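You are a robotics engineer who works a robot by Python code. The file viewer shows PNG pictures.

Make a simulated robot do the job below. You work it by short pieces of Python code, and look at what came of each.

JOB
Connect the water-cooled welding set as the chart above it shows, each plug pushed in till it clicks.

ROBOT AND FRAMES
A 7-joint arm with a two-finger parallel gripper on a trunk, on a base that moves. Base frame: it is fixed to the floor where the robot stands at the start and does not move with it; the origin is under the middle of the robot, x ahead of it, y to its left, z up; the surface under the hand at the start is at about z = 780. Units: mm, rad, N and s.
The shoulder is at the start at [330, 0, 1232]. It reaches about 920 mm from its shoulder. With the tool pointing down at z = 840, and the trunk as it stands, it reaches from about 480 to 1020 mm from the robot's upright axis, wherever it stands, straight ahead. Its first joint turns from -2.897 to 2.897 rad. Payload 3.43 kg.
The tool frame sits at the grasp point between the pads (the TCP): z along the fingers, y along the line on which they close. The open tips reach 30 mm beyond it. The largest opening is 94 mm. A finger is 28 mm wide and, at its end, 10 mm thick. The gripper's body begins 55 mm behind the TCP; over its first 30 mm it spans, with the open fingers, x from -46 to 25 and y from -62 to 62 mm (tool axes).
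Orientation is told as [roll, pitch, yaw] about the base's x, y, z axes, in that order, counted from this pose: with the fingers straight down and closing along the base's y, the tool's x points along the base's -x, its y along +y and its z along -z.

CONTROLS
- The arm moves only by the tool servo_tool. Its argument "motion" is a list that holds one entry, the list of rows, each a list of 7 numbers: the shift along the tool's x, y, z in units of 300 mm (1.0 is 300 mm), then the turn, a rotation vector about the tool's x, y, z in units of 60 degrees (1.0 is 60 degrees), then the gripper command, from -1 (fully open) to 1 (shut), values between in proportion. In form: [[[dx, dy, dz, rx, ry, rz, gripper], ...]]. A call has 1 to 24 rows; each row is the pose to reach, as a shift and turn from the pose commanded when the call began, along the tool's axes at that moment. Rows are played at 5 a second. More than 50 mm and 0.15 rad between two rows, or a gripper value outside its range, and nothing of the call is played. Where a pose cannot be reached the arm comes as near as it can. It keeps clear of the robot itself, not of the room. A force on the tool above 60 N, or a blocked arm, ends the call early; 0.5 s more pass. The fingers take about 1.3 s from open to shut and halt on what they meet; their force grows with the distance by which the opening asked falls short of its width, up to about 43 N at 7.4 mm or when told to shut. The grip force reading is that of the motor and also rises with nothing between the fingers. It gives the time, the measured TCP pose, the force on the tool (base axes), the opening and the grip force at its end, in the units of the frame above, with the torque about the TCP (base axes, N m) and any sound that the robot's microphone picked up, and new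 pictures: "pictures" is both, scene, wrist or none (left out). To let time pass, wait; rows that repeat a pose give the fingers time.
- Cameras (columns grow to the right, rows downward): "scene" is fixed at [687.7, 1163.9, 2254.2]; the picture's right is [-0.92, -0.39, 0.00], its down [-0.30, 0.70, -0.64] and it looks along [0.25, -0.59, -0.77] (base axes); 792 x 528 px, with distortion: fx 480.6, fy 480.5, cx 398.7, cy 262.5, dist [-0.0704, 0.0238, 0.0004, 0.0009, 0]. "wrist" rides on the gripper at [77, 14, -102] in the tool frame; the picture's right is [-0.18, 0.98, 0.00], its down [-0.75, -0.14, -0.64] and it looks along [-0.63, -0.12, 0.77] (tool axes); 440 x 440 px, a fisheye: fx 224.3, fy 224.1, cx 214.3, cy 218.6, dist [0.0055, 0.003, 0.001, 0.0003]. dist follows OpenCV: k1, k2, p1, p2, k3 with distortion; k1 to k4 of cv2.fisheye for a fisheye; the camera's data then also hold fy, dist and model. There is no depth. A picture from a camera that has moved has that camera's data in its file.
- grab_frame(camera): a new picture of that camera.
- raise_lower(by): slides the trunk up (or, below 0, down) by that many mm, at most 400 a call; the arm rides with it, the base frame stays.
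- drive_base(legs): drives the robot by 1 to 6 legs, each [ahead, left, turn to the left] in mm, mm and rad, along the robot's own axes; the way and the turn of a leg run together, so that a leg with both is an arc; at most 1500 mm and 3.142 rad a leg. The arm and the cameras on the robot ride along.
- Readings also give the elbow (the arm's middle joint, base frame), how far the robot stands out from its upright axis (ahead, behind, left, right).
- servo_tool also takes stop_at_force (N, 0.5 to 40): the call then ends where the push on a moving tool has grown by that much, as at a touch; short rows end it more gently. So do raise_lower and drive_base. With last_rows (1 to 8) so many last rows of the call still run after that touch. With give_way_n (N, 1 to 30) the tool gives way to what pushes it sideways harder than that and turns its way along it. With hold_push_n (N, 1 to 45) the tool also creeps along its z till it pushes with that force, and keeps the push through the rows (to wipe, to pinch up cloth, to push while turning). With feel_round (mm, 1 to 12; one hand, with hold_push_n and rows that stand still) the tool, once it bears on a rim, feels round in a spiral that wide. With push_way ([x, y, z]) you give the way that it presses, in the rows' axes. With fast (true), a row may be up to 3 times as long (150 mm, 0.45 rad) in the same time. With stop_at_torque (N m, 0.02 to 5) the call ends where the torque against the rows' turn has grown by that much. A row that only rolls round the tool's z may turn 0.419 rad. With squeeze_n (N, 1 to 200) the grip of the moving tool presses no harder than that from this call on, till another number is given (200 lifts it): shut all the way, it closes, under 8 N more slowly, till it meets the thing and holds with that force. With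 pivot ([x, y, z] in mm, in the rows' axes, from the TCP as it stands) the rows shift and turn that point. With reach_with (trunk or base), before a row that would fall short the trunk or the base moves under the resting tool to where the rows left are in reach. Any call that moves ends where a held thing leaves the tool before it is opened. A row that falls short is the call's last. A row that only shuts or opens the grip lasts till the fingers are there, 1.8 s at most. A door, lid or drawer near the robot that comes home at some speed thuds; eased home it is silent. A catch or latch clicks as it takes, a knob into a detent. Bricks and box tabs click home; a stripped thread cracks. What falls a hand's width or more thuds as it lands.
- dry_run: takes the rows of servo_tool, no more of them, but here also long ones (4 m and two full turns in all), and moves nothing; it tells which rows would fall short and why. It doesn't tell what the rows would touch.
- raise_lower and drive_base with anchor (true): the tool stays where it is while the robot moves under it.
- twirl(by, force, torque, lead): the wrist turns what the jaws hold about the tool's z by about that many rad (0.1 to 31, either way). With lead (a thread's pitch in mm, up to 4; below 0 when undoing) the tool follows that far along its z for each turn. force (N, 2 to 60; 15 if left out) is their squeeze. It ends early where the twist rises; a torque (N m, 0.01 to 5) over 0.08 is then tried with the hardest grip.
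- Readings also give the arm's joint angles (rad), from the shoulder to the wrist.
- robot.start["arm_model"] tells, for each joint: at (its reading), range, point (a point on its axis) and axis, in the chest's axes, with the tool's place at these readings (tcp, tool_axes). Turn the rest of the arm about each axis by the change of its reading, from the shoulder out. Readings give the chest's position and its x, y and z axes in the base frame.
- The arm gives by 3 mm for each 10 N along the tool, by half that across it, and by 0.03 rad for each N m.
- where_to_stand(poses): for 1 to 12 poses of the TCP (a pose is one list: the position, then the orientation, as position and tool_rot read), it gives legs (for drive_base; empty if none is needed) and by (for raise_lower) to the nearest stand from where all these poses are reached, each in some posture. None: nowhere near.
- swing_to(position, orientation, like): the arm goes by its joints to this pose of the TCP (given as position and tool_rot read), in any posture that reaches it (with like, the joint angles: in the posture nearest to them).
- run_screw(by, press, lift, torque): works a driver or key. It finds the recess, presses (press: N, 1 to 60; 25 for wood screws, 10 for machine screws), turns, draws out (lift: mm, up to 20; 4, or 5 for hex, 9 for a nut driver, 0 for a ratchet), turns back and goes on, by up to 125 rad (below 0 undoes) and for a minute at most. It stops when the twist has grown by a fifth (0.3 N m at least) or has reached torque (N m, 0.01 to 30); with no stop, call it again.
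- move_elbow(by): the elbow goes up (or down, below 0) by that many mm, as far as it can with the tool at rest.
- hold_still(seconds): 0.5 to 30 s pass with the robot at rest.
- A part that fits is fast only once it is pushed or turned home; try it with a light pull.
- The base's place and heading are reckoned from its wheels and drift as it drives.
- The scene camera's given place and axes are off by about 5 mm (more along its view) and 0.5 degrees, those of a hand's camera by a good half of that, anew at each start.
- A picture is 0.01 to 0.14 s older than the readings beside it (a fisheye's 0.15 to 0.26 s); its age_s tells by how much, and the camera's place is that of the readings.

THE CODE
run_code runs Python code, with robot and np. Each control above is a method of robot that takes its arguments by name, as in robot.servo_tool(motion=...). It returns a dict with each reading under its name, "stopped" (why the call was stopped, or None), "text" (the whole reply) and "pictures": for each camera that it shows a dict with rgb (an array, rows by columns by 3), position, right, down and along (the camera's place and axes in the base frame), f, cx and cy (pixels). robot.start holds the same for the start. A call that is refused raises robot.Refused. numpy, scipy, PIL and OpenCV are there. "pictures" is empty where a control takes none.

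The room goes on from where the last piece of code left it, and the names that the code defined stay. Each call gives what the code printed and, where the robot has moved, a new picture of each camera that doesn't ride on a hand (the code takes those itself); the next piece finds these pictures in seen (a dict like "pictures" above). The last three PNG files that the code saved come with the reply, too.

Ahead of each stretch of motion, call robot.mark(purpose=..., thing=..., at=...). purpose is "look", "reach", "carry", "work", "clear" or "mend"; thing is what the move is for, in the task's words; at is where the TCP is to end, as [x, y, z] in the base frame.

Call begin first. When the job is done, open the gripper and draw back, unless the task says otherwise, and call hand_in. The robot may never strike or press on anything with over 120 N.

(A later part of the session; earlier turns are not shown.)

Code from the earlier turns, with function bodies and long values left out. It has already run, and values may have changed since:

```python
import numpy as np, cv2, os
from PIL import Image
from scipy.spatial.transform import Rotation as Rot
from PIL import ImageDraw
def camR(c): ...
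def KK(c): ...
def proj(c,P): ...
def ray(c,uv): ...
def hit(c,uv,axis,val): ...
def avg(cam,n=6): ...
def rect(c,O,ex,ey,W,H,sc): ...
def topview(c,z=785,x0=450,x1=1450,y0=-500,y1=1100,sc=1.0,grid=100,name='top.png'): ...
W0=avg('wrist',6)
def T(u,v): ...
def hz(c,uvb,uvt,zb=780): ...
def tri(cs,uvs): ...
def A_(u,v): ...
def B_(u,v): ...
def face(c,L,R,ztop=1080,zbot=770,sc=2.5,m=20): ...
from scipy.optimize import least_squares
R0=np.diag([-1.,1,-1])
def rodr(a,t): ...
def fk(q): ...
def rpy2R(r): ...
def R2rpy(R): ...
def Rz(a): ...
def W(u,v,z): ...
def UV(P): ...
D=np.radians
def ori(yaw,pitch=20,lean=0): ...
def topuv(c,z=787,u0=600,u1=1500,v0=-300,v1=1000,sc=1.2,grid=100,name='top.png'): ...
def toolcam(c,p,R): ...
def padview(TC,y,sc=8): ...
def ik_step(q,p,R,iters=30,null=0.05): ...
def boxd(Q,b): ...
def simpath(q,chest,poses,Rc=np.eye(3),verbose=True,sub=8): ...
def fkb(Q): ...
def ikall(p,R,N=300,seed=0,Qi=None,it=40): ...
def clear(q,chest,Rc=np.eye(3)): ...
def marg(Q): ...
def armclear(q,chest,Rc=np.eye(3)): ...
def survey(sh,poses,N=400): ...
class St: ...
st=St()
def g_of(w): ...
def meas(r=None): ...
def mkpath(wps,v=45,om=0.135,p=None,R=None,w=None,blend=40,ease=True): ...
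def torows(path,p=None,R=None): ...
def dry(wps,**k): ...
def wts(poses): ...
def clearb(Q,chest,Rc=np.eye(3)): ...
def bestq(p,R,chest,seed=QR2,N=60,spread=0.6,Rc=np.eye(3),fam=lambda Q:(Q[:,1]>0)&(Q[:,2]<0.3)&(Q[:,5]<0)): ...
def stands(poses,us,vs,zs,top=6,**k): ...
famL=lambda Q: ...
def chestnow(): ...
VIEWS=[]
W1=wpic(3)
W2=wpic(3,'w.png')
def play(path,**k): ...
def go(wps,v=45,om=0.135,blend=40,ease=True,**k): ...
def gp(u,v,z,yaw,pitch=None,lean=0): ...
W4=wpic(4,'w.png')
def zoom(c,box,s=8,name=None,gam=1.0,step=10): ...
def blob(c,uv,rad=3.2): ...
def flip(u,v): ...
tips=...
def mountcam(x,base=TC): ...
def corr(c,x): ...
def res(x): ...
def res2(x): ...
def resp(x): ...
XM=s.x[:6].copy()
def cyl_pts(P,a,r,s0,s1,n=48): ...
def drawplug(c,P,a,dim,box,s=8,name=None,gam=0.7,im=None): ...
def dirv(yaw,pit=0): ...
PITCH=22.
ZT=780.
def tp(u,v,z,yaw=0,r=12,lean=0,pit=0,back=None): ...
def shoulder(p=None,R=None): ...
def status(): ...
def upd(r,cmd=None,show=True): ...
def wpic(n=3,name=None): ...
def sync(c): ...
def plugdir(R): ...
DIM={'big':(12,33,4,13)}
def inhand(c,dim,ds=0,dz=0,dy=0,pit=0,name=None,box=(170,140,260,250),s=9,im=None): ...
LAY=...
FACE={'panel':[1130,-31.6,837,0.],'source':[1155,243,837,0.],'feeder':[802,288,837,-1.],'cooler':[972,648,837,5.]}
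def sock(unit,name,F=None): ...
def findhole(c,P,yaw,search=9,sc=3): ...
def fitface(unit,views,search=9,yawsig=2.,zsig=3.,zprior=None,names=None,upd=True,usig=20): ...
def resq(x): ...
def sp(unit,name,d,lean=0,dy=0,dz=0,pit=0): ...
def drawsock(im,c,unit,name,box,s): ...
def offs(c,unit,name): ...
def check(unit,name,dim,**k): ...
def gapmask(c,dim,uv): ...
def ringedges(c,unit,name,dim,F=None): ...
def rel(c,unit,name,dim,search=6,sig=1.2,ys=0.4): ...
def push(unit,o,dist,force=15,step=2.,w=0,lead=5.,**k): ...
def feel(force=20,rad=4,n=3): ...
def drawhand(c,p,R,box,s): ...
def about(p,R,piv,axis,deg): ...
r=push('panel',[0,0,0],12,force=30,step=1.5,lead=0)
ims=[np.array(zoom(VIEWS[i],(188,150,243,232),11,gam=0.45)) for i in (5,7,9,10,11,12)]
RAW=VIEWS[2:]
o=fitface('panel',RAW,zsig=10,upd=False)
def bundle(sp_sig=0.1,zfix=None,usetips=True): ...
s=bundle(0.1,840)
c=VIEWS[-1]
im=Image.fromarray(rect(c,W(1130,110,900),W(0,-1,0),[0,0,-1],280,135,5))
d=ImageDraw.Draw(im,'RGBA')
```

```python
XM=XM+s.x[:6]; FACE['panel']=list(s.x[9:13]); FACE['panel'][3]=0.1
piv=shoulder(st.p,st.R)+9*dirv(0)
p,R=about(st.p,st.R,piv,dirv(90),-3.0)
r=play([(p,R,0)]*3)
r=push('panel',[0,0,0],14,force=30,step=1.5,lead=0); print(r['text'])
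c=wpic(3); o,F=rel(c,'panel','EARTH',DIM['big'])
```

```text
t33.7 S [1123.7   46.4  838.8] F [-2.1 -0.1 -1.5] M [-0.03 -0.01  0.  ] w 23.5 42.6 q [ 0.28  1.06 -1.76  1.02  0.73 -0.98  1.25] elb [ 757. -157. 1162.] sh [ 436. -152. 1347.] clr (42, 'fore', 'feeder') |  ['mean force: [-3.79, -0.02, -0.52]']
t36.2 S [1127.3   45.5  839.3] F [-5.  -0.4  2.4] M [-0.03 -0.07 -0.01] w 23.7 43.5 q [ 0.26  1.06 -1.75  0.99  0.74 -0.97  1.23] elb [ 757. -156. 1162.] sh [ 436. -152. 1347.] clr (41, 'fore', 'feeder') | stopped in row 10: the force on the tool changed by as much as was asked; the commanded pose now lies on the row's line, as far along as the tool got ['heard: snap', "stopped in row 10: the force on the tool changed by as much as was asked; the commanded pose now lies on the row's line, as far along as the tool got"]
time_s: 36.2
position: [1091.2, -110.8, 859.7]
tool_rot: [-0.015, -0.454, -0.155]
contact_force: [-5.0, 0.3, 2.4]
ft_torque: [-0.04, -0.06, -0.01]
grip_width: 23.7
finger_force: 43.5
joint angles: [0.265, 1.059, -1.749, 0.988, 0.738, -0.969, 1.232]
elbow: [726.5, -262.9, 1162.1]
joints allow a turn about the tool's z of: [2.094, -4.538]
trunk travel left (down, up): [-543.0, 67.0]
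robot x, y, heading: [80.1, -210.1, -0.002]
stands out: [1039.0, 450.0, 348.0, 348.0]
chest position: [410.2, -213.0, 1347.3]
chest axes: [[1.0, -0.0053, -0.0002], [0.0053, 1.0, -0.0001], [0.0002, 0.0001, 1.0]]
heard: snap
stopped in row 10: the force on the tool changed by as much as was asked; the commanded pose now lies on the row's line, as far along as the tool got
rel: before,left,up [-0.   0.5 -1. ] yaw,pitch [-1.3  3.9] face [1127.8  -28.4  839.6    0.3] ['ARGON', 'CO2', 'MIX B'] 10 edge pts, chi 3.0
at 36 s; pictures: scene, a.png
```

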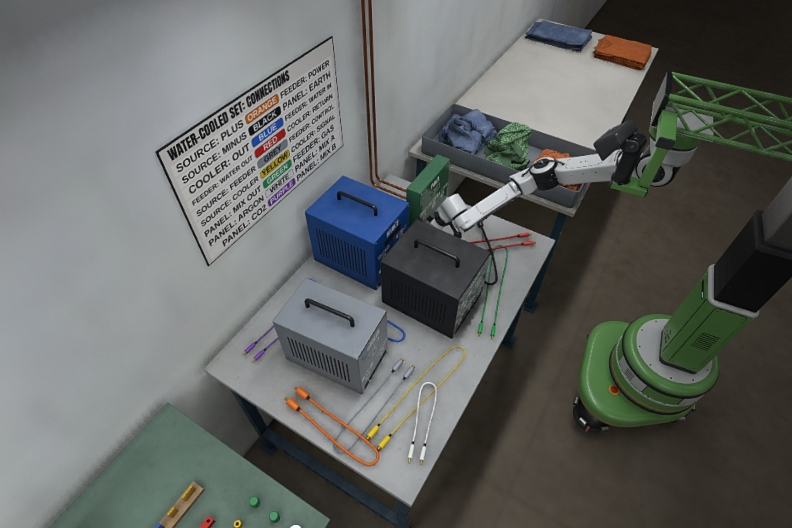

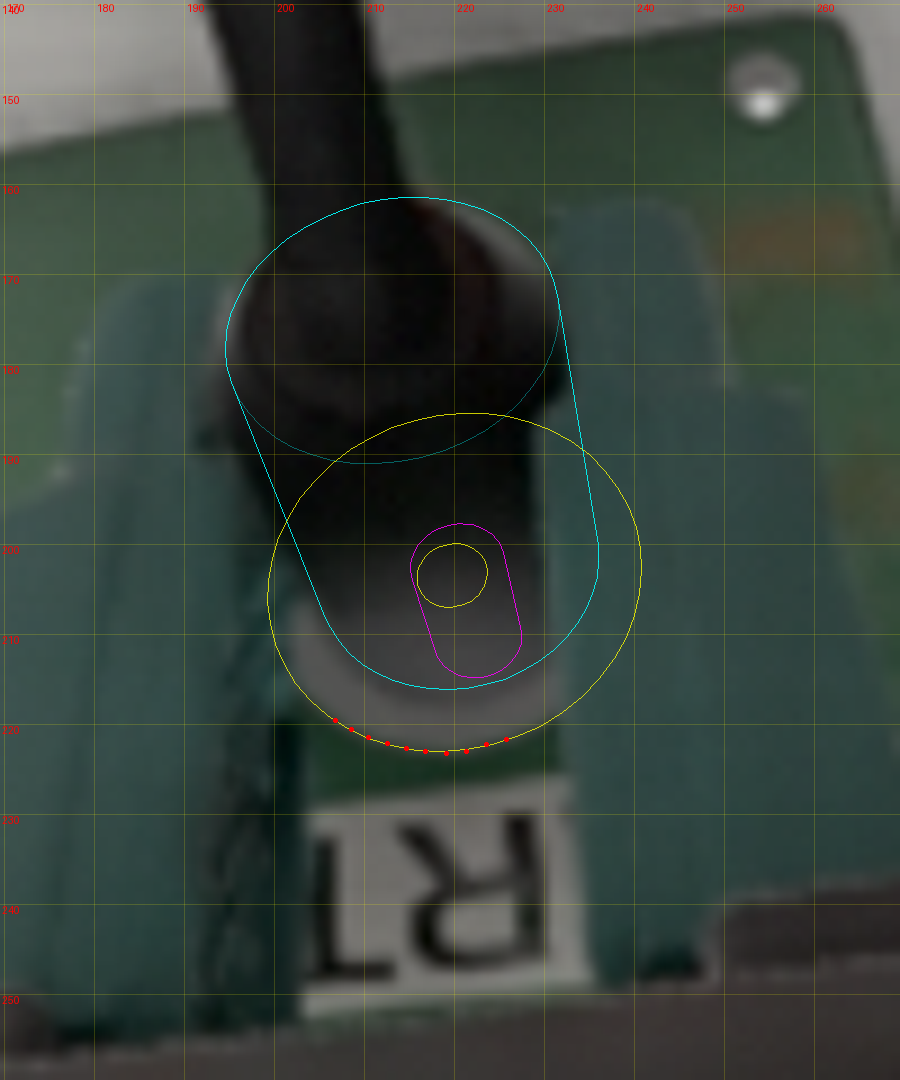

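```python
def tug(unit,force=5):
    a=dirv(FACE[unit][3]); f0=max(0,-np.dot(st.r['contact_force'],a)); p0=meas()[0]; d=(f0+force)*0.25
    r=play([(st.p-a*d*0.6,st.R,0),(st.p-a*d,st.R,0),(st.p-a*d,st.R,0),(st.p-a*d,st.R,0)])
    print('   pull',round(float(np.dot(r.get('mean force',r['contact_force']),a)),1),'N, hand moved',round(float((p0-meas()[0])@a),1)); return r
r=tug('panel',6)
ca=wpic(3)
robot.mark(purpose='clear',thing='black plug in PANEL: EARTH',at=[float(x) for x in sp('panel','EARTH',60,dz=70)[0]])
play([(st.p,st.R,38)]*2)
cb=wpic(3,'w.png')
box=(180,150,255,232); ims=[]
for c in (ca,cb):
    ims.append(np.array(drawplug(c,W(*sock('panel','EARTH')),dirv(0),DIM['big'],box,11,gam=0.45)))
Image.fromarray(np.hstack(ims)).save('a.png')
```

```text
t37.1 S [1127.3   45.5  839.1] F [ 5.   1.  -0.2] M [ 0.03 -0.12  0.06] w 23.7 43.1 q [ 0.27  1.06 -1.75  1.    0.73 -0.97  1.24] elb [ 758. -155. 1158.] sh [ 437. -152. 1347.] clr (43, 'fore', 'feeder') |  ['mean force: [4.81, -0.21, -1.08]']
   pull 4.8 N, hand moved 0.2
t38.5 S [1127.2   45.3  839.5] F [-0.6 -0.6  0.3] M [-0.03 -0.01 -0.03] w 37.4 0.0 q [ 0.27  1.06 -1.75  1.    0.72 -0.97  1.24] elb [ 758. -155. 1158.] sh [ 436. -152. 1347.] clr (42, 'fore', 'feeder') |  ['mean force: [-0.53, -0.17, -0.97]']
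at 39 s; pictures: scene, w.png, a.png
```

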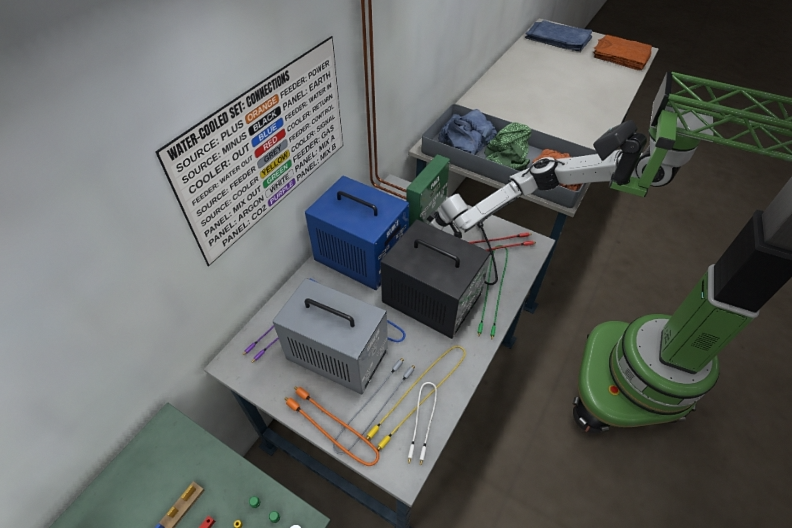

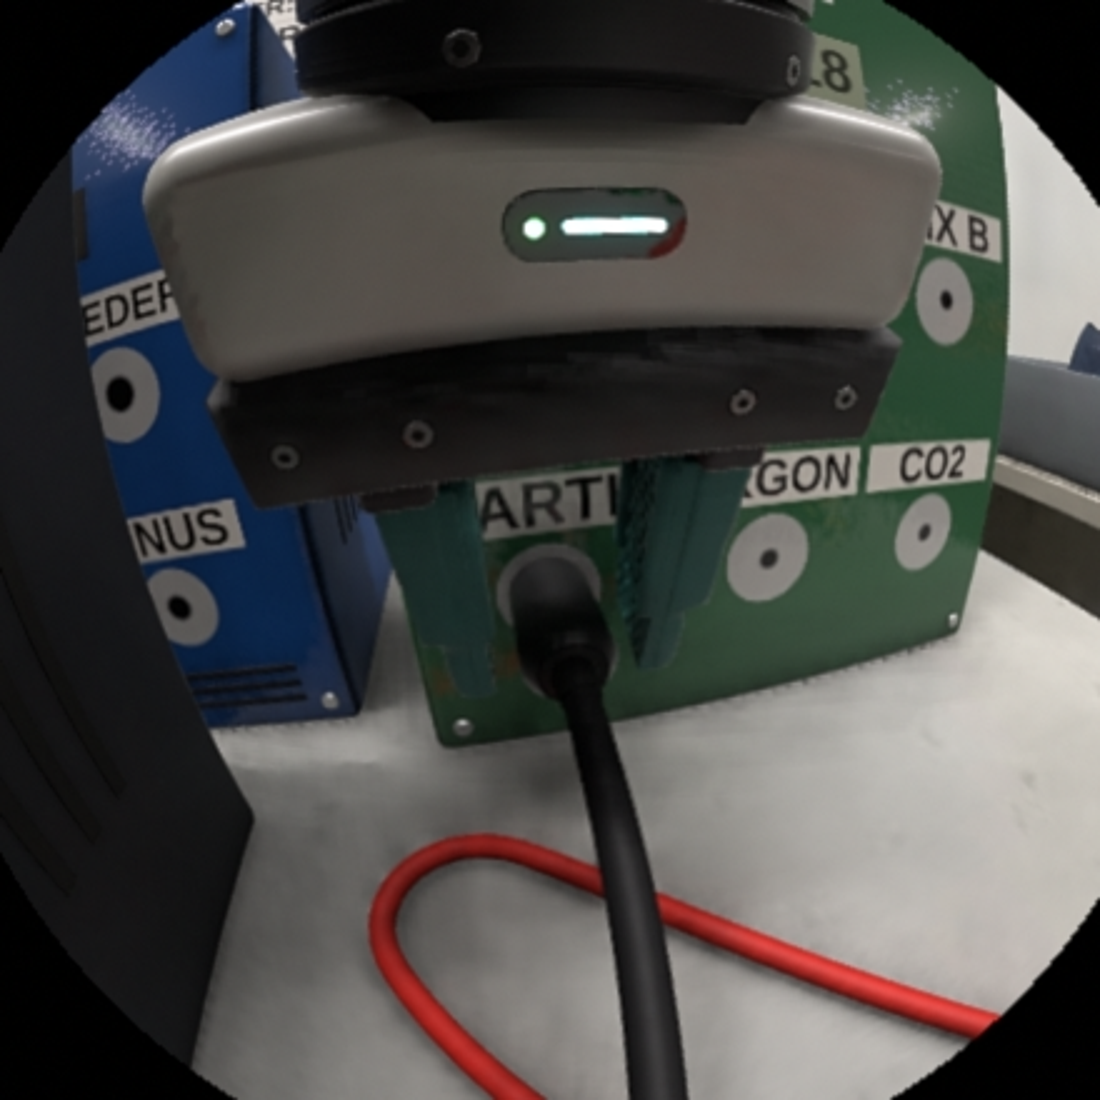

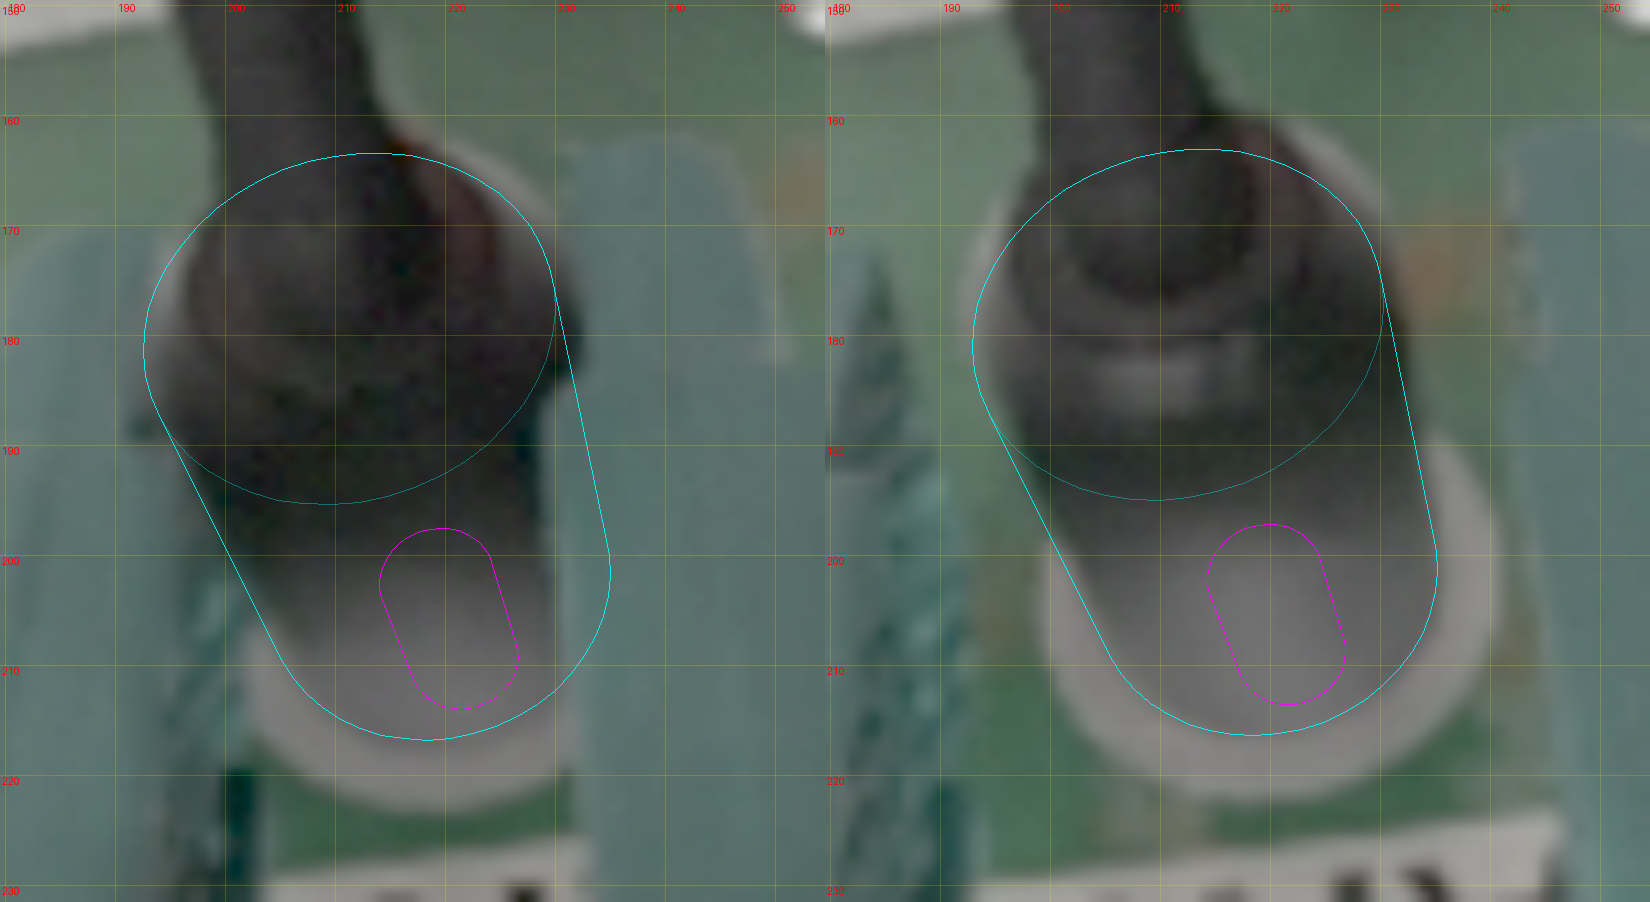

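```python
C2=corr(W2,XM); C1=corr(W1,XM); C0=corr(W0,XM)
FACE['feeder']=[810,282,840,-1.]
o=fitface('feeder',[C0,C1],search=14,zsig=0.5,zprior=840); F01=list(FACE['feeder'])
FACE['feeder']=[800,290,840,F01[3]]
o=fitface('feeder',[C2],search=16,zsig=0.5,zprior=840,yawsig=0.5)
LAY['source']={'PLUS':(60,0),'MINUS':(-60,0),'COOLER':(60,80),'FEEDER':(-60,80)}
FACE['source']=[1152,243,840,0]
o=fitface('source',VIEWS[-3:],search=14,zsig=0.5,zprior=840)
topuv(C2,z=787,u0=620,u1=900,v0=-250,v1=450,sc=2.4,grid=50)
```

```text
feeder [810.1 274.  839.9  -1.1] sd [1.1 0.8 0.5 0.5] chi 2.4 [(0, 'WATER OUT'), (0, 'POWER'), (1, 'WATER OUT'), (1, 'POWER'), (1, 'CONTROL')]
no holes seen
source [1152.7  241.6  840.     0. ] sd [2.2 0.5 0.3 2. ] chi 4.6 [(0, 'MINUS'), (0, 'FEEDER'), (1, 'MINUS'), (1, 'FEEDER'), (2, 'MINUS'), (2, 'FEEDER')]
at 39 s; pictures: top.png
```

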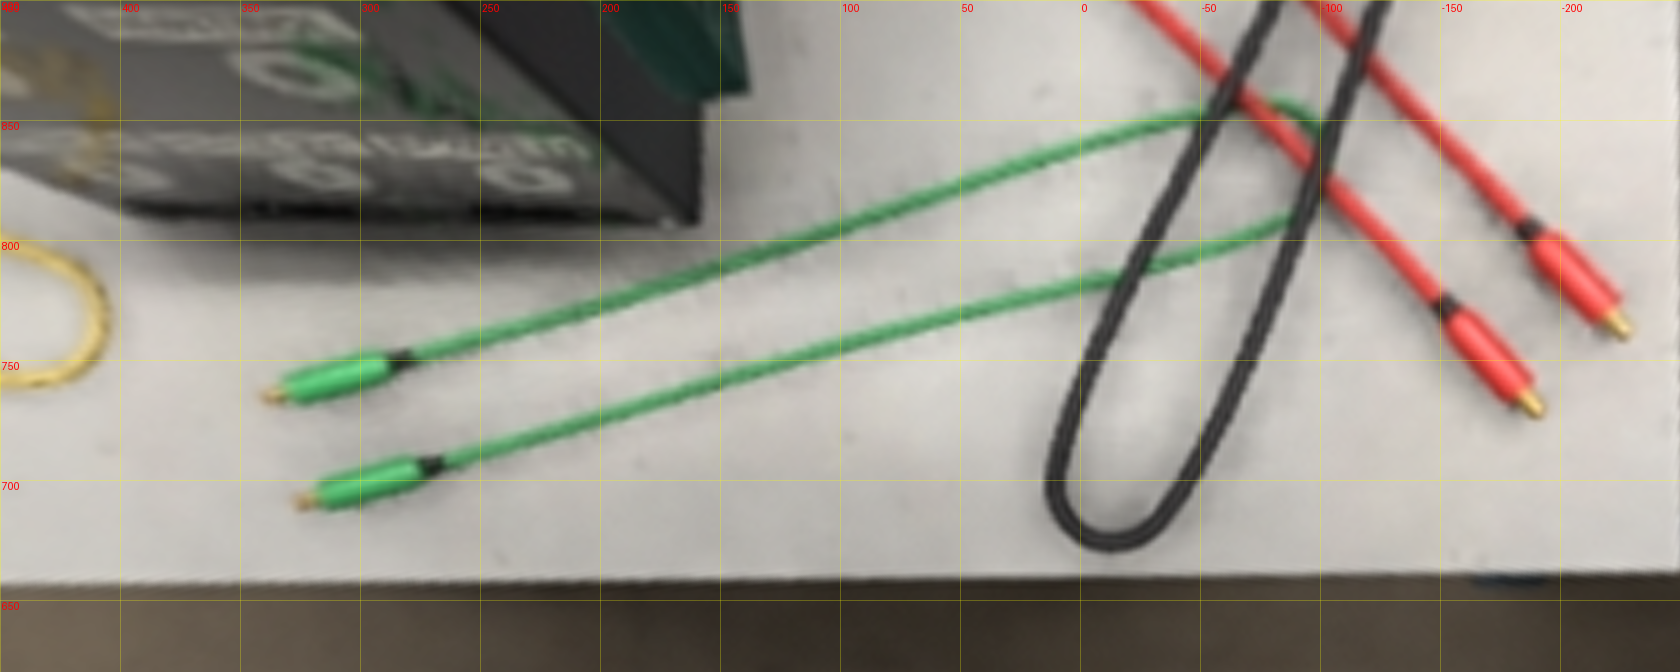

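```python
def simq(path,q=None,null=0.02,verbose=True):
    ch,Rc=chestnow(); q=np.array(st.r['joint angles']) if q is None else q; worst=(999,); wm=9; wb=(999,); we=0
    for i,(p,R,w) in enumerate(path):
        q,e,er=ik_step(q,Rc.T@(p-ch),Rc.T@R,iters=9,null=null); c=clear(q,ch,Rc); we=max(we,e+100*er)
        k=min([k for k in c if k not in('body','hand','cam')],key=lambda k:c[k]); worst=min(worst,c[k]+(k,i)); wm=min(wm,marg(q))
        k=min(('body','hand','cam'),key=lambda k:c[k]); wb=min(wb,c[k]+(k,i))
    if verbose: print(len(path),'rows; end q',q.round(2),'elb',UV(Rc@fk(q)[2][3]+ch).round(),'arm clr',worst,'hand clr',wb,'margin',round(wm,2),'err',round(we,1))
    return q
print(simq(mkpath([(*tp(1108,44,839),0)],p=tp(1020,-40,885,-8)[0],R=tp(1020,-40,885,-8)[1]),q=np.array([0.73,1.09,-1.89,1.71,0.65,-1.3,1.48]),null=0).round(2))
st.rad=7
wps=[(*tp(1105,45,885,0,r=12,pit=3),38),(*tp(1020,25,950,5,7),38),(*tp(780,30,950,55,7),30),(*tp(690,190,900,100,7),26),(*tp(697,305,845,105,7),26)]
simq(mkpath(wps)); dry(wps)
```

```text
4 rows; end q [ 0.31  1.09 -1.8   1.08  0.83 -1.    1.22] elb [ 763. -172. 1169.] arm clr (47, 'feeder', 'fore', 3) hand clr (38, 'panel', 'body', 3) margin 0.69 err 0.0
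[ 0.31  1.09 -1.8   1.08  0.83 -1.    1.22]
20 rows; end q [ 0.16  1.1  -2.01  1.81  0.92 -0.93  0.17] elb [ 760. -124. 1164.] arm clr (47, 'feeder', 'fore', 0) hand clr (27, 'feeder', 'body', 19) margin 0.13 err 0.0
every row is in reach
at 39 s; pictures: scene
```

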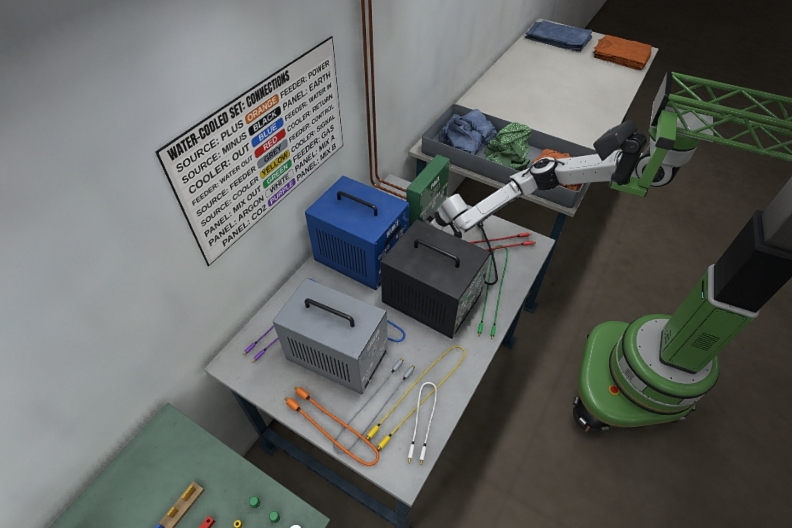

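```python
path=mkpath(wps); play(path[:3])
robot.mark(purpose='reach',thing='plug of the green lead',at=[float(x) for x in tp(694,315,787,105,7)[0]])
play(path[3:])
c=wpic(4,'w.png')
topuv(c,z=787,u0=650,u1=790,v0=230,v1=370,sc=7,grid=10)
```

```text
t39.7 S [1057.3   33.3  918.8] F [ 0.2 -0.3 -0.3] M [ 0.01 -0.01 -0.01] w 37.4 0.0 q [ 0.56  1.11 -1.75  1.59  0.7  -1.28  1.29] elb [ 751. -253. 1179.] sh [ 436. -152. 1348.] clr (97, 'cam', 'feeder') |  
t43.7 S [698.8 301.9 844.1] F [ 0.  -0.1 -0.1] M [-0.01  0.03  0.  ] w 26.1 0.1 q [ 0.14  1.15 -2.06  1.81  0.94 -0.87  0.2 ] elb [ 768. -120. 1183.] sh [ 437. -152. 1348.] clr (45, 'wristax', 'feeder') |
at 44 s; pictures: scene, w.png, top.png
```

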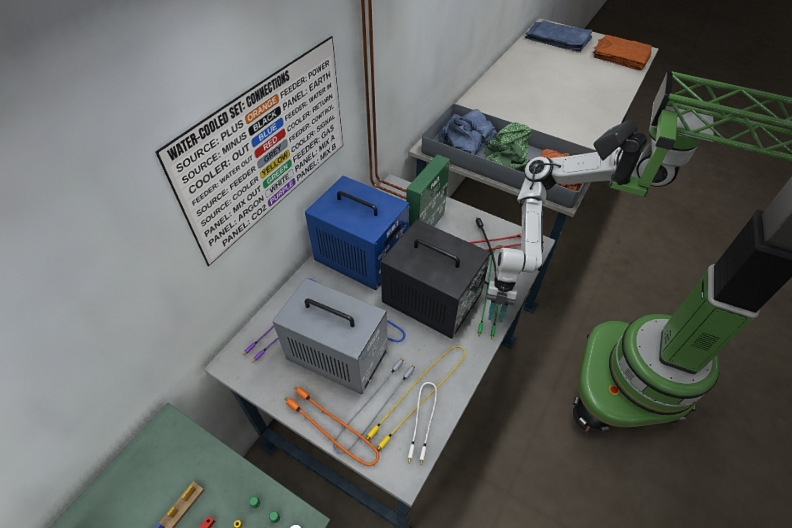

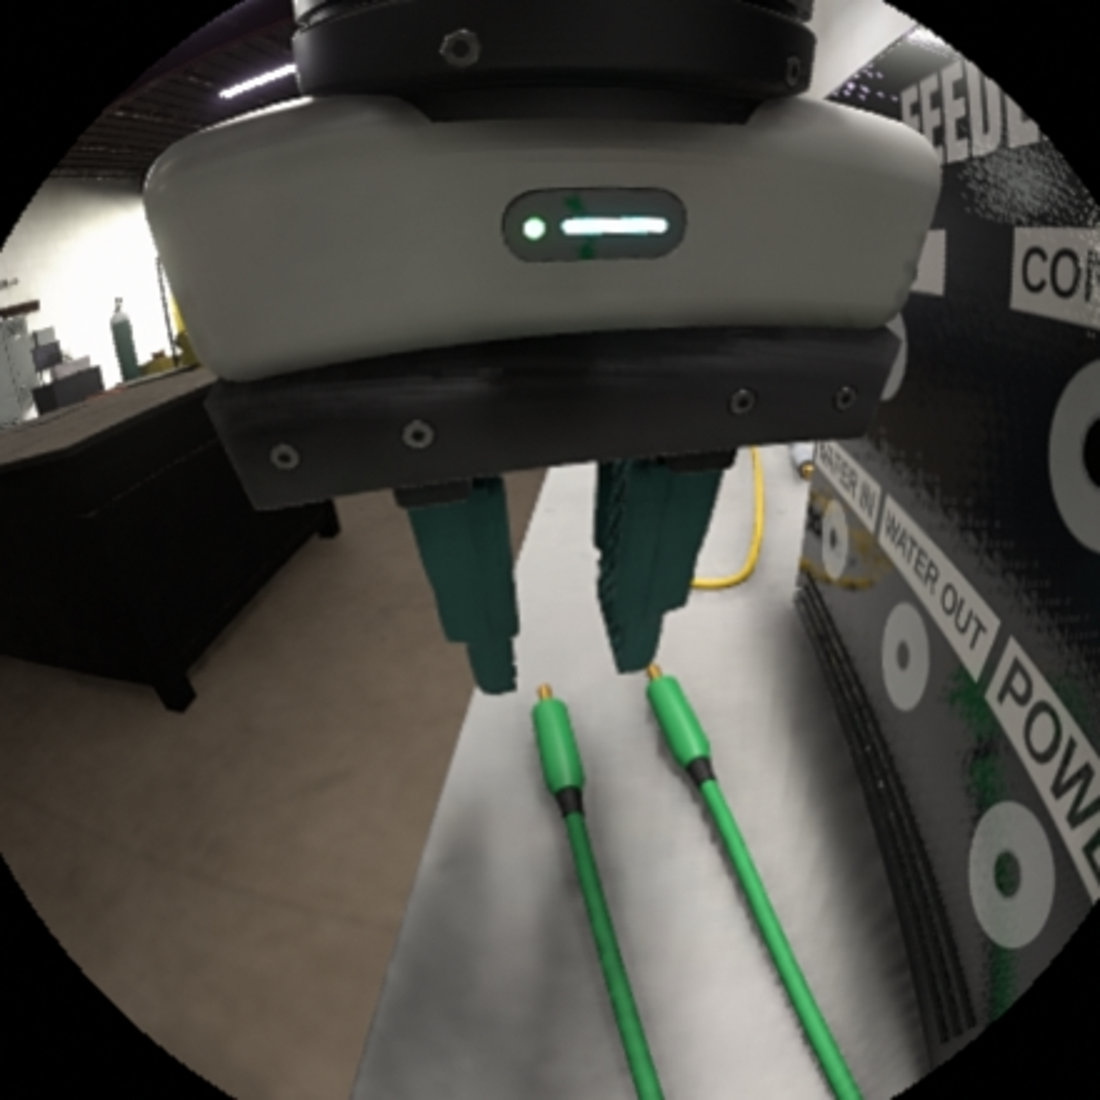

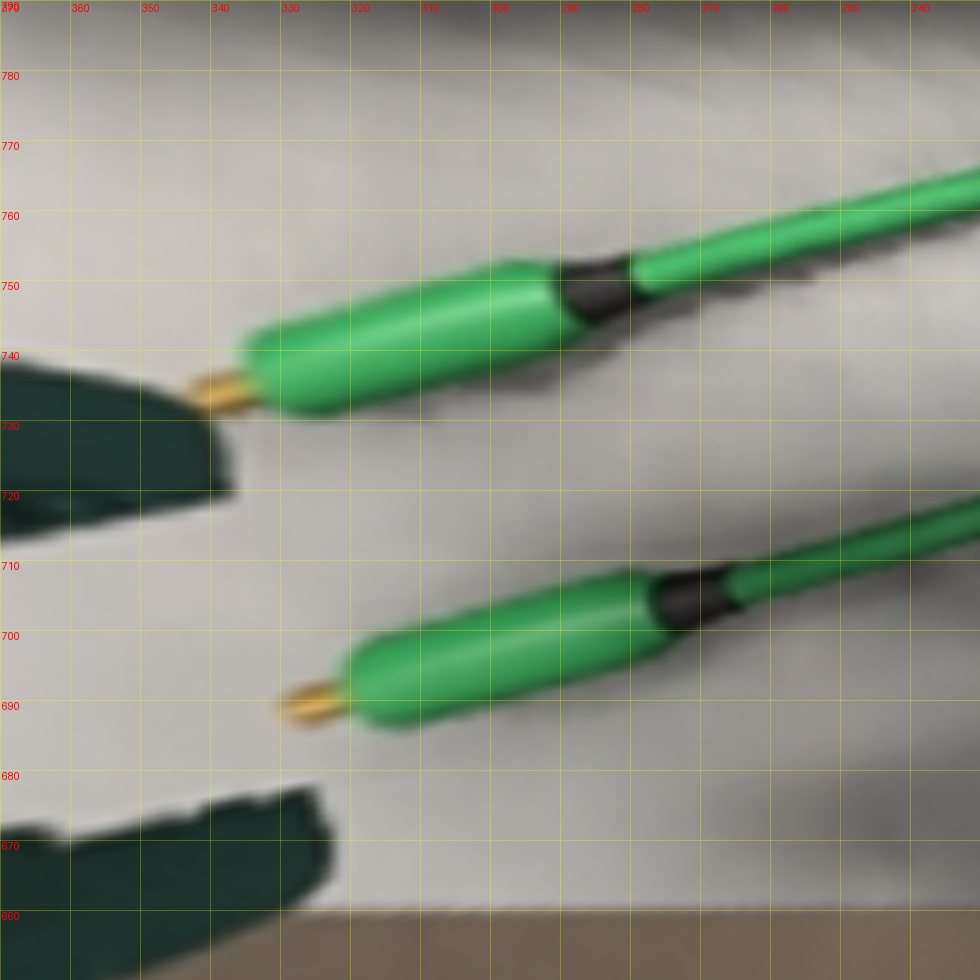

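```python
DIM={'big':dict(r=12,L=34,Lt=41,rt=9,rb=5.5,rp=4,Lp=14),'gas':dict(r=7,L=33,Lt=40,rt=5.2,rb=4.2,rp=2.5,Lp=14)}
def ring(P,a,r,s,n=40): return cyl_pts(P,a,r,s,s,n)[0]
def contours(c,P,a,d):
    body=np.r_[ring(P,a,d['r']-0.8,0),ring(P,a,d['r'],-0.8),ring(P,a,d['r'],-d['L']),ring(P,a,d['rt'],-d['Lt'])]
    pin=np.r_[ring(P,a,d['rp'],0),ring(P,a,d['rp'],d['Lp']-1.2),ring(P,a,d['rp']-1,d['Lp'])]
    boot=np.r_[ring(P,a,d['rb'],-d['Lt']),ring(P,a,d['rb']*0.8,-d['Lt']-9)]
    return [cv2.convexHull(proj(c,X).astype(np.float32))[:,0] for X in(pin,body,boot)]
def sdist(h,pts): return np.array([-cv2.pointPolygonTest(h,(float(x),float(y)),True) for x,y in pts])
def resample(h,step=1.5):
    h=np.r_[h,h[:1]]; L=np.r_[0,np.cumsum(np.linalg.norm(np.diff(h,axis=0),axis=1))]; t=np.arange(0,L[-1],step)
    f=lambda t:np.stack([np.interp(t%L[-1],L,h[:,k]) for k in(0,1)],1); p=f(t); d=f(t+.7)-f(t-.7); n=np.c_[d[:,1],-d[:,0]]; n/=np.linalg.norm(n,axis=1)[:,None]
    n*=np.sign(((p-h.mean(0))*n).sum(1))[:,None]; return p,n
def fingerfree(c,uv,depthP):
    "true where the ray reaches depthP without crossing a finger"
    p,R=c['tp2'],c['tR2']; o=R.T@(c['position']-p); r=ray(c,uv)@R; hw=c['w']/2+0.3; tmax=np.linalg.norm(depthP-c['position'])+3; ok=np.ones(len(r),bool)
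    for t in np.arange(70,min(tmax,175),2.):
        X=o+t*r; ok&=~((abs(X[:,0])<15)&(X[:,2]<31)&(abs(X[:,1])>hw-0.8)&(abs(X[:,1])<hw+(13 if True else 0)+np.where(X[:,2]<12,8,0)))
    return ok
def edges(c,P,a,d,win):
    H=contours(c,P,a,d); img=cv2.GaussianBlur(np.sqrt(c['rgb'].astype(np.float32)/255)*255,(0,0),0.5); out=[]; ts=np.arange(-win-1,win+1.01,0.25)
    cam_behind=(P-c['position'])@a>0
    for k,h in enumerate(H):
        p,n=resample(h); ok=np.ones(len(p),bool)
        if k==0: ok&=sdist(H[1],p)>1.5
        if k==1: ok&=(sdist(H[2],p)>2)&(sdist(H[0],p)>1.5)
        if k==2:
            e=proj(c,P-a*(d['Lt']+16)); b=proj(c,P-a*d['Lt']); t=(e-b)/np.linalg.norm(e-b); ok&=(n@t<0.45)
        dp=[P+a*10,P-a*5,P-a*40][k]; ok&=fingerfree(c,p+n*1.5,dp)&fingerfree(c,p,dp)
        for pi,ni in zip(p[ok],n[ok]):
            X=(pi+ts[:,None]*ni).astype(np.float32); pr=cv2.remap(img,X[:,:1],X[:,1:],cv2.INTER_CUBIC)[:,0]; g=np.linalg.norm(np.gradient(pr,axis=0),axis=1)*np.exp(-(ts/(1.6*win))**2); i=g[4:-4].argmax()+4
            if g[i]<1.2 or i in(4,len(ts)-5): continue
            w=np.clip(g-0.7*g[i],0,None)*(abs(np.arange(len(ts))-i)<6); out.append((k,*((w[:,None]*X).sum(0)/w.sum()),min(1,g[i]/5)))
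    return np.array(out)
def fitplug(c,mk,x0,sig,wins=(4,2.5,1.5),show='a.png',s=10):
    "mk(x)->(P,a,dim)"
    x=np.array(x0,float); x0=x.copy(); sig=np.array(sig,float)
    for win in wins:
        E=edges(c,*mk(x),win)
        def f(z):
            H=contours(c,*mk(x0+z)); return np.r_[np.concatenate([sdist(H[k],E[E[:,0]==k,1:3])*E[E[:,0]==k,3] for k in range(3) if (E[:,0]==k).any()])/0.6,z/sig]
        def jac(z):
            f0=f(z); return np.stack([(f(z+np.eye(len(z))[i]*0.15)-f0)/0.15 for i in range(len(z))],1)
        sol=least_squares(f,x-x0,jac,loss='soft_l1',max_nfev=10); x=x0+sol.x
    P,a,d=mk(x); H=contours(c,P,a,d); al=np.concatenate(H); lo=(al.min(0)-12).astype(int).clip(0,439); hi=(al.max(0)+12).astype(int).clip(0,440); box=(*lo,*hi)
    im=zoom(c,box,s,gam=0.6); dr=ImageDraw.Draw(im,'RGBA')
    for h,col in zip(H,[(255,0,255,200),(0,255,255,200),(255,128,0,200)]): dr.line([tuple(q) for q in (np.r_[h,h[:1]]-lo+.5)*s],fill=col)
    for e in E: q=(e[1:3]-lo+.5)*s; dr.ellipse([q[0]-2,q[1]-2,q[0]+2,q[1]+2],fill=(255,0,0,200))
    if show: im.save(show)
    return x,im,float(np.sqrt(np.mean(sol.fun**2)))
def ontable(c,u,v,yaw,kind,free=False,**k):
    d=DIM[kind]
    if free: 
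        mk=lambda x:(W(x[0],x[1],ZT+x[3]),dirv(x[2]),dict(d,r=x[3],Lt=x[4],L=x[4]-7,Lp=x[5],rp=x[6],rb=x[7])); x,im,e=fitplug(c,mk,[u,v,yaw,d['r'],d['Lt'],d['Lp'],d['rp'],d['rb']],[8,8,8,2,3,2,1,1],**k)
    else:
        mk=lambda x:(W(x[0],x[1],ZT+d['r']),dirv(x[2]),d); x,im,e=fitplug(c,mk,[u,v,yaw],[8,8,8],**k)
    print('on table',x.round(1),'rms',round(e,2)); return x,im
cg=VIEWS[-1]
x1,i1=ontable(cg,692.5,314.5,105,'gas',True); x2,i2=ontable(cg,736.5,328,106,'gas',True)
C4b=corr(W4,XM); C4b['w']=37.4; x3,i3=ontable(C4b,994,-123.3,-23.5,'big',True)
def strip(ims,name):
    h=max(i.height for i in ims); o=Image.new('RGB',(sum(i.width for i in ims),h)); x=0
    for i in ims: o.paste(i,(x,0)); x+=i.width
    o.save(name)
strip([i1,i2,i3],'a.png')
```

```text
on table [692.4 314.1 105.5   7.   41.6  14.    2.8   4.4] rms 0.19
on table [736.5 327.4 105.6   7.   41.7  14.    2.7   4.4] rms 0.22
on table [ 995.5 -123.7  -23.1   12.1   39.9   14.     4.     6.4] rms 0.42
at 44 s; pictures: a.png
```

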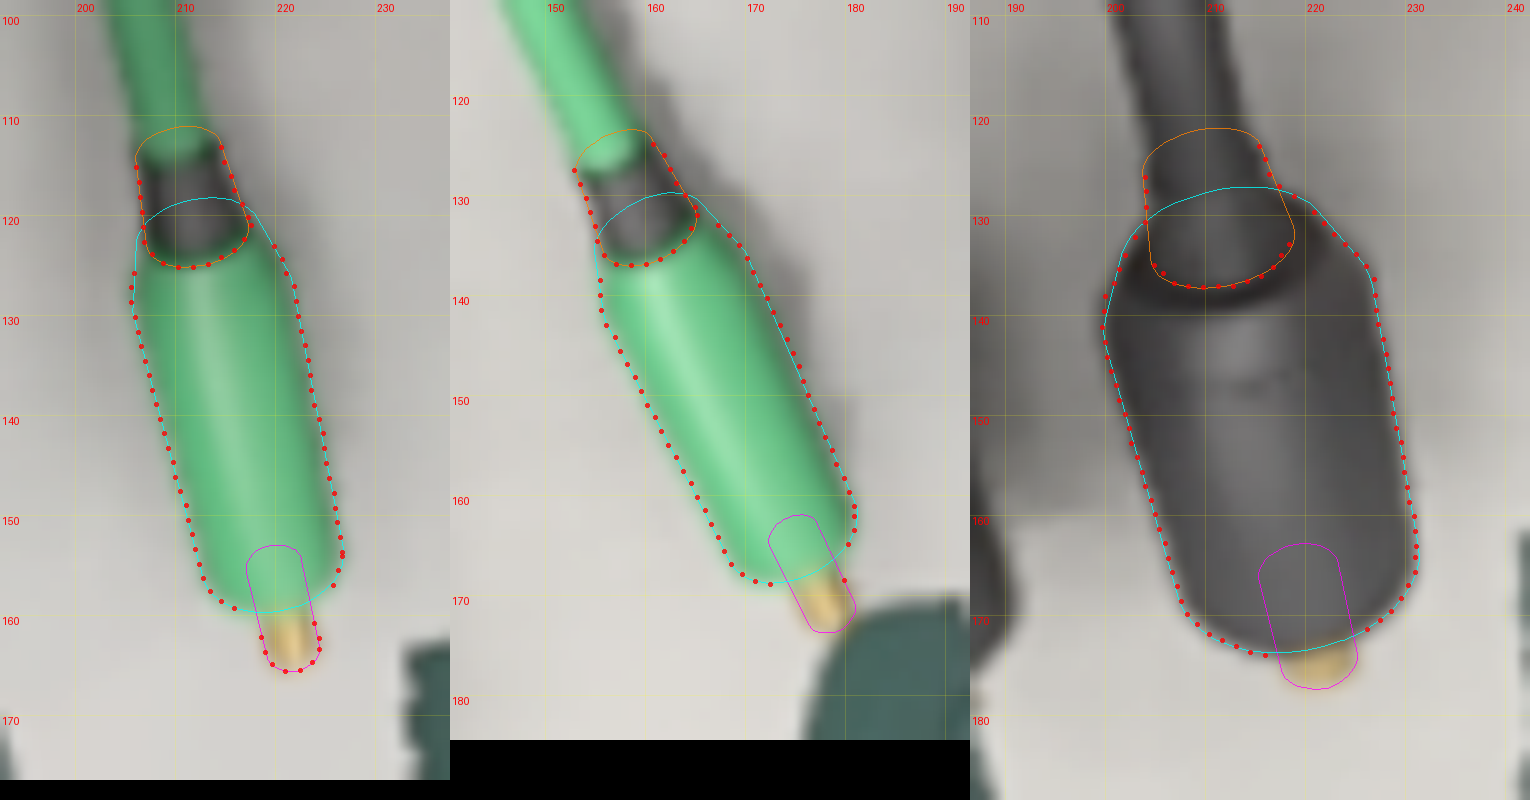

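```python
DIM['gas'].update(Lt=41.7,L=34.7,rp=2.75,rb=4.4); DIM['big'].update(Lt=41.7,L=34.7,rb=6.4)
def ontable(c,u,v,yaw,kind,free=False,z=0,**k):
    d=DIM[kind]
    if free: 
        mk=lambda x:(W(x[0],x[1],ZT+x[3]),dirv(x[2]),dict(d,r=x[3],Lt=x[4],L=x[4]-7,Lp=x[5],rp=x[6],rb=x[7],rt=x[3]*0.75)); x,im,e=fitplug(c,mk,[u,v,yaw,d['r'],d['Lt'],d['Lp'],d['rp'],d['rb']],[8,8,8,2,3,2,1,1],**k)
    else:
        mk=lambda x:(W(x[0],x[1],ZT+z+d['r']+max(0,d['L']*np.sin(D(x[3])))),dirv(x[2],x[3]),d); x,im,e=fitplug(c,mk,[u,v,yaw,0],[8,8,8,4],**k)
    print('on table',x.round(1),'rms',round(e,2)); return x,im
def handfit(c,kind,prior=(0,0,0),sig=(1.5,1.0,4),**k):
    "shift of the plug's shoulder along and up, and its tilt (nose up), against the nominal hold"
    d=DIM[kind]; p,R=c['tp2'],c['tR2']; Rp=R@R0@rodr([0,1,0],D(PITCH)); S=shoulder(p,R)
    mk=lambda x:(S+Rp@[x[0],x[3],x[1]],Rp@[np.cos(D(x[2])),np.sin(D(x[4])),np.sin(D(x[2]))],d)
    x,im,e=fitplug(c,mk,[*prior,0,0],[*sig,0.7,1.],**k); print('in hand: along,up,tilt,left,yaw',x.round(1),'rms',round(e,2)); return x,im
def grasp(u,v,yaw,kind,tilt=0,w=None,z=0,lean=0):
    r=DIM[kind]['r']; st.rad=r; w=w or 2*r+12; z0=ZT+r-0.4+z
    go([(*tp(u,v,z0+30,yaw,r,lean),w),(*tp(u,v,z0+8,yaw,r,lean),w)],v=30,blend=10)
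    p1,R1=tp(u,v,z0,yaw,r,lean)
    r_=play([(p1+[0,0,4],R1,w),(p1+[0,0,1],R1,w),(p1,R1,w)],stop_at_force=4)
    if r_['stopped']: p1,R1=st.p+[0,0,0.7],st.R
    return play([(p1,R1,0)]*3)
st.rad=12; c5=dict(corr(avg.__globals__['VIEWS'][5],np.zeros(6))); 
def recorr(c):
    o=dict(c); m=mountcam(XM); o['position']=c['tp2']+c['tR2']@m['position']
    for k in('right','down','along'): o[k]=c['tR2']@m[k]
    return o
ontable(C4b,995,-123.7,-23,'big'); handfit(recorr(VIEWS[7]),'big',(1,0,0))
x,_=ontable(cg,692.4,314.1,105.5,'gas')
grasp(*x[:3],'gas')
c=wpic(3,'w.png'); print(UV(shoulder(c['tp2'],c['tR2'])).round(1)); hx,_=handfit(c,'gas')
```

```text
on table [ 993.8 -122.9  -24.    -9.5] rms 0.59
in hand: along,up,tilt,left,yaw [ 5.9 -1.1 -1.  -0.3  1.3] rms 0.77
on table [692.4 314.1 105.6  -0.1] rms 0.19
t44.6 S [693.1 309.7 793.7] F [ 1.5 -1.3  0. ] M [-0.01 -0.01  0.02] w 26.1 0.0 q [ 0.09  1.07 -2.09  1.67  0.89 -0.8   0.18] elb [ 752. -102. 1155.] sh [ 436. -152. 1347.] clr (42, 'wristax', 'feeder') |  
t45.6 S [694.  312.1 785.5] F [ 0.1  0.1 -0.4] M [-0.    0.01 -0.02] w 26.1 0.0 q [ 0.08  1.06 -2.09  1.64  0.89 -0.78  0.16] elb [ 747. -100. 1149.] sh [ 436. -152. 1347.] clr (41, 'wristax', 'feeder') |  
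t47.0 S [694.2 312.2 785.8] F [-0.5 -0.2 -0.9] M [-0.03  0.02 -0.04] w 11.7 42.5 q [ 0.08  1.06 -2.09  1.64  0.9  -0.78  0.16] elb [ 747. -100. 1149.] sh [ 436. -152. 1347.] clr (40, 'wristax', 'feeder') |  ['mean force: [0.03, 0.05, 0.19]']
[694.3 312.8 785.9]
in hand: along,up,tilt,left,yaw [2.4 0.8 0.2 0.1 0.3] rms 0.52
at 47 s; pictures: scene, w.png, a.png
```

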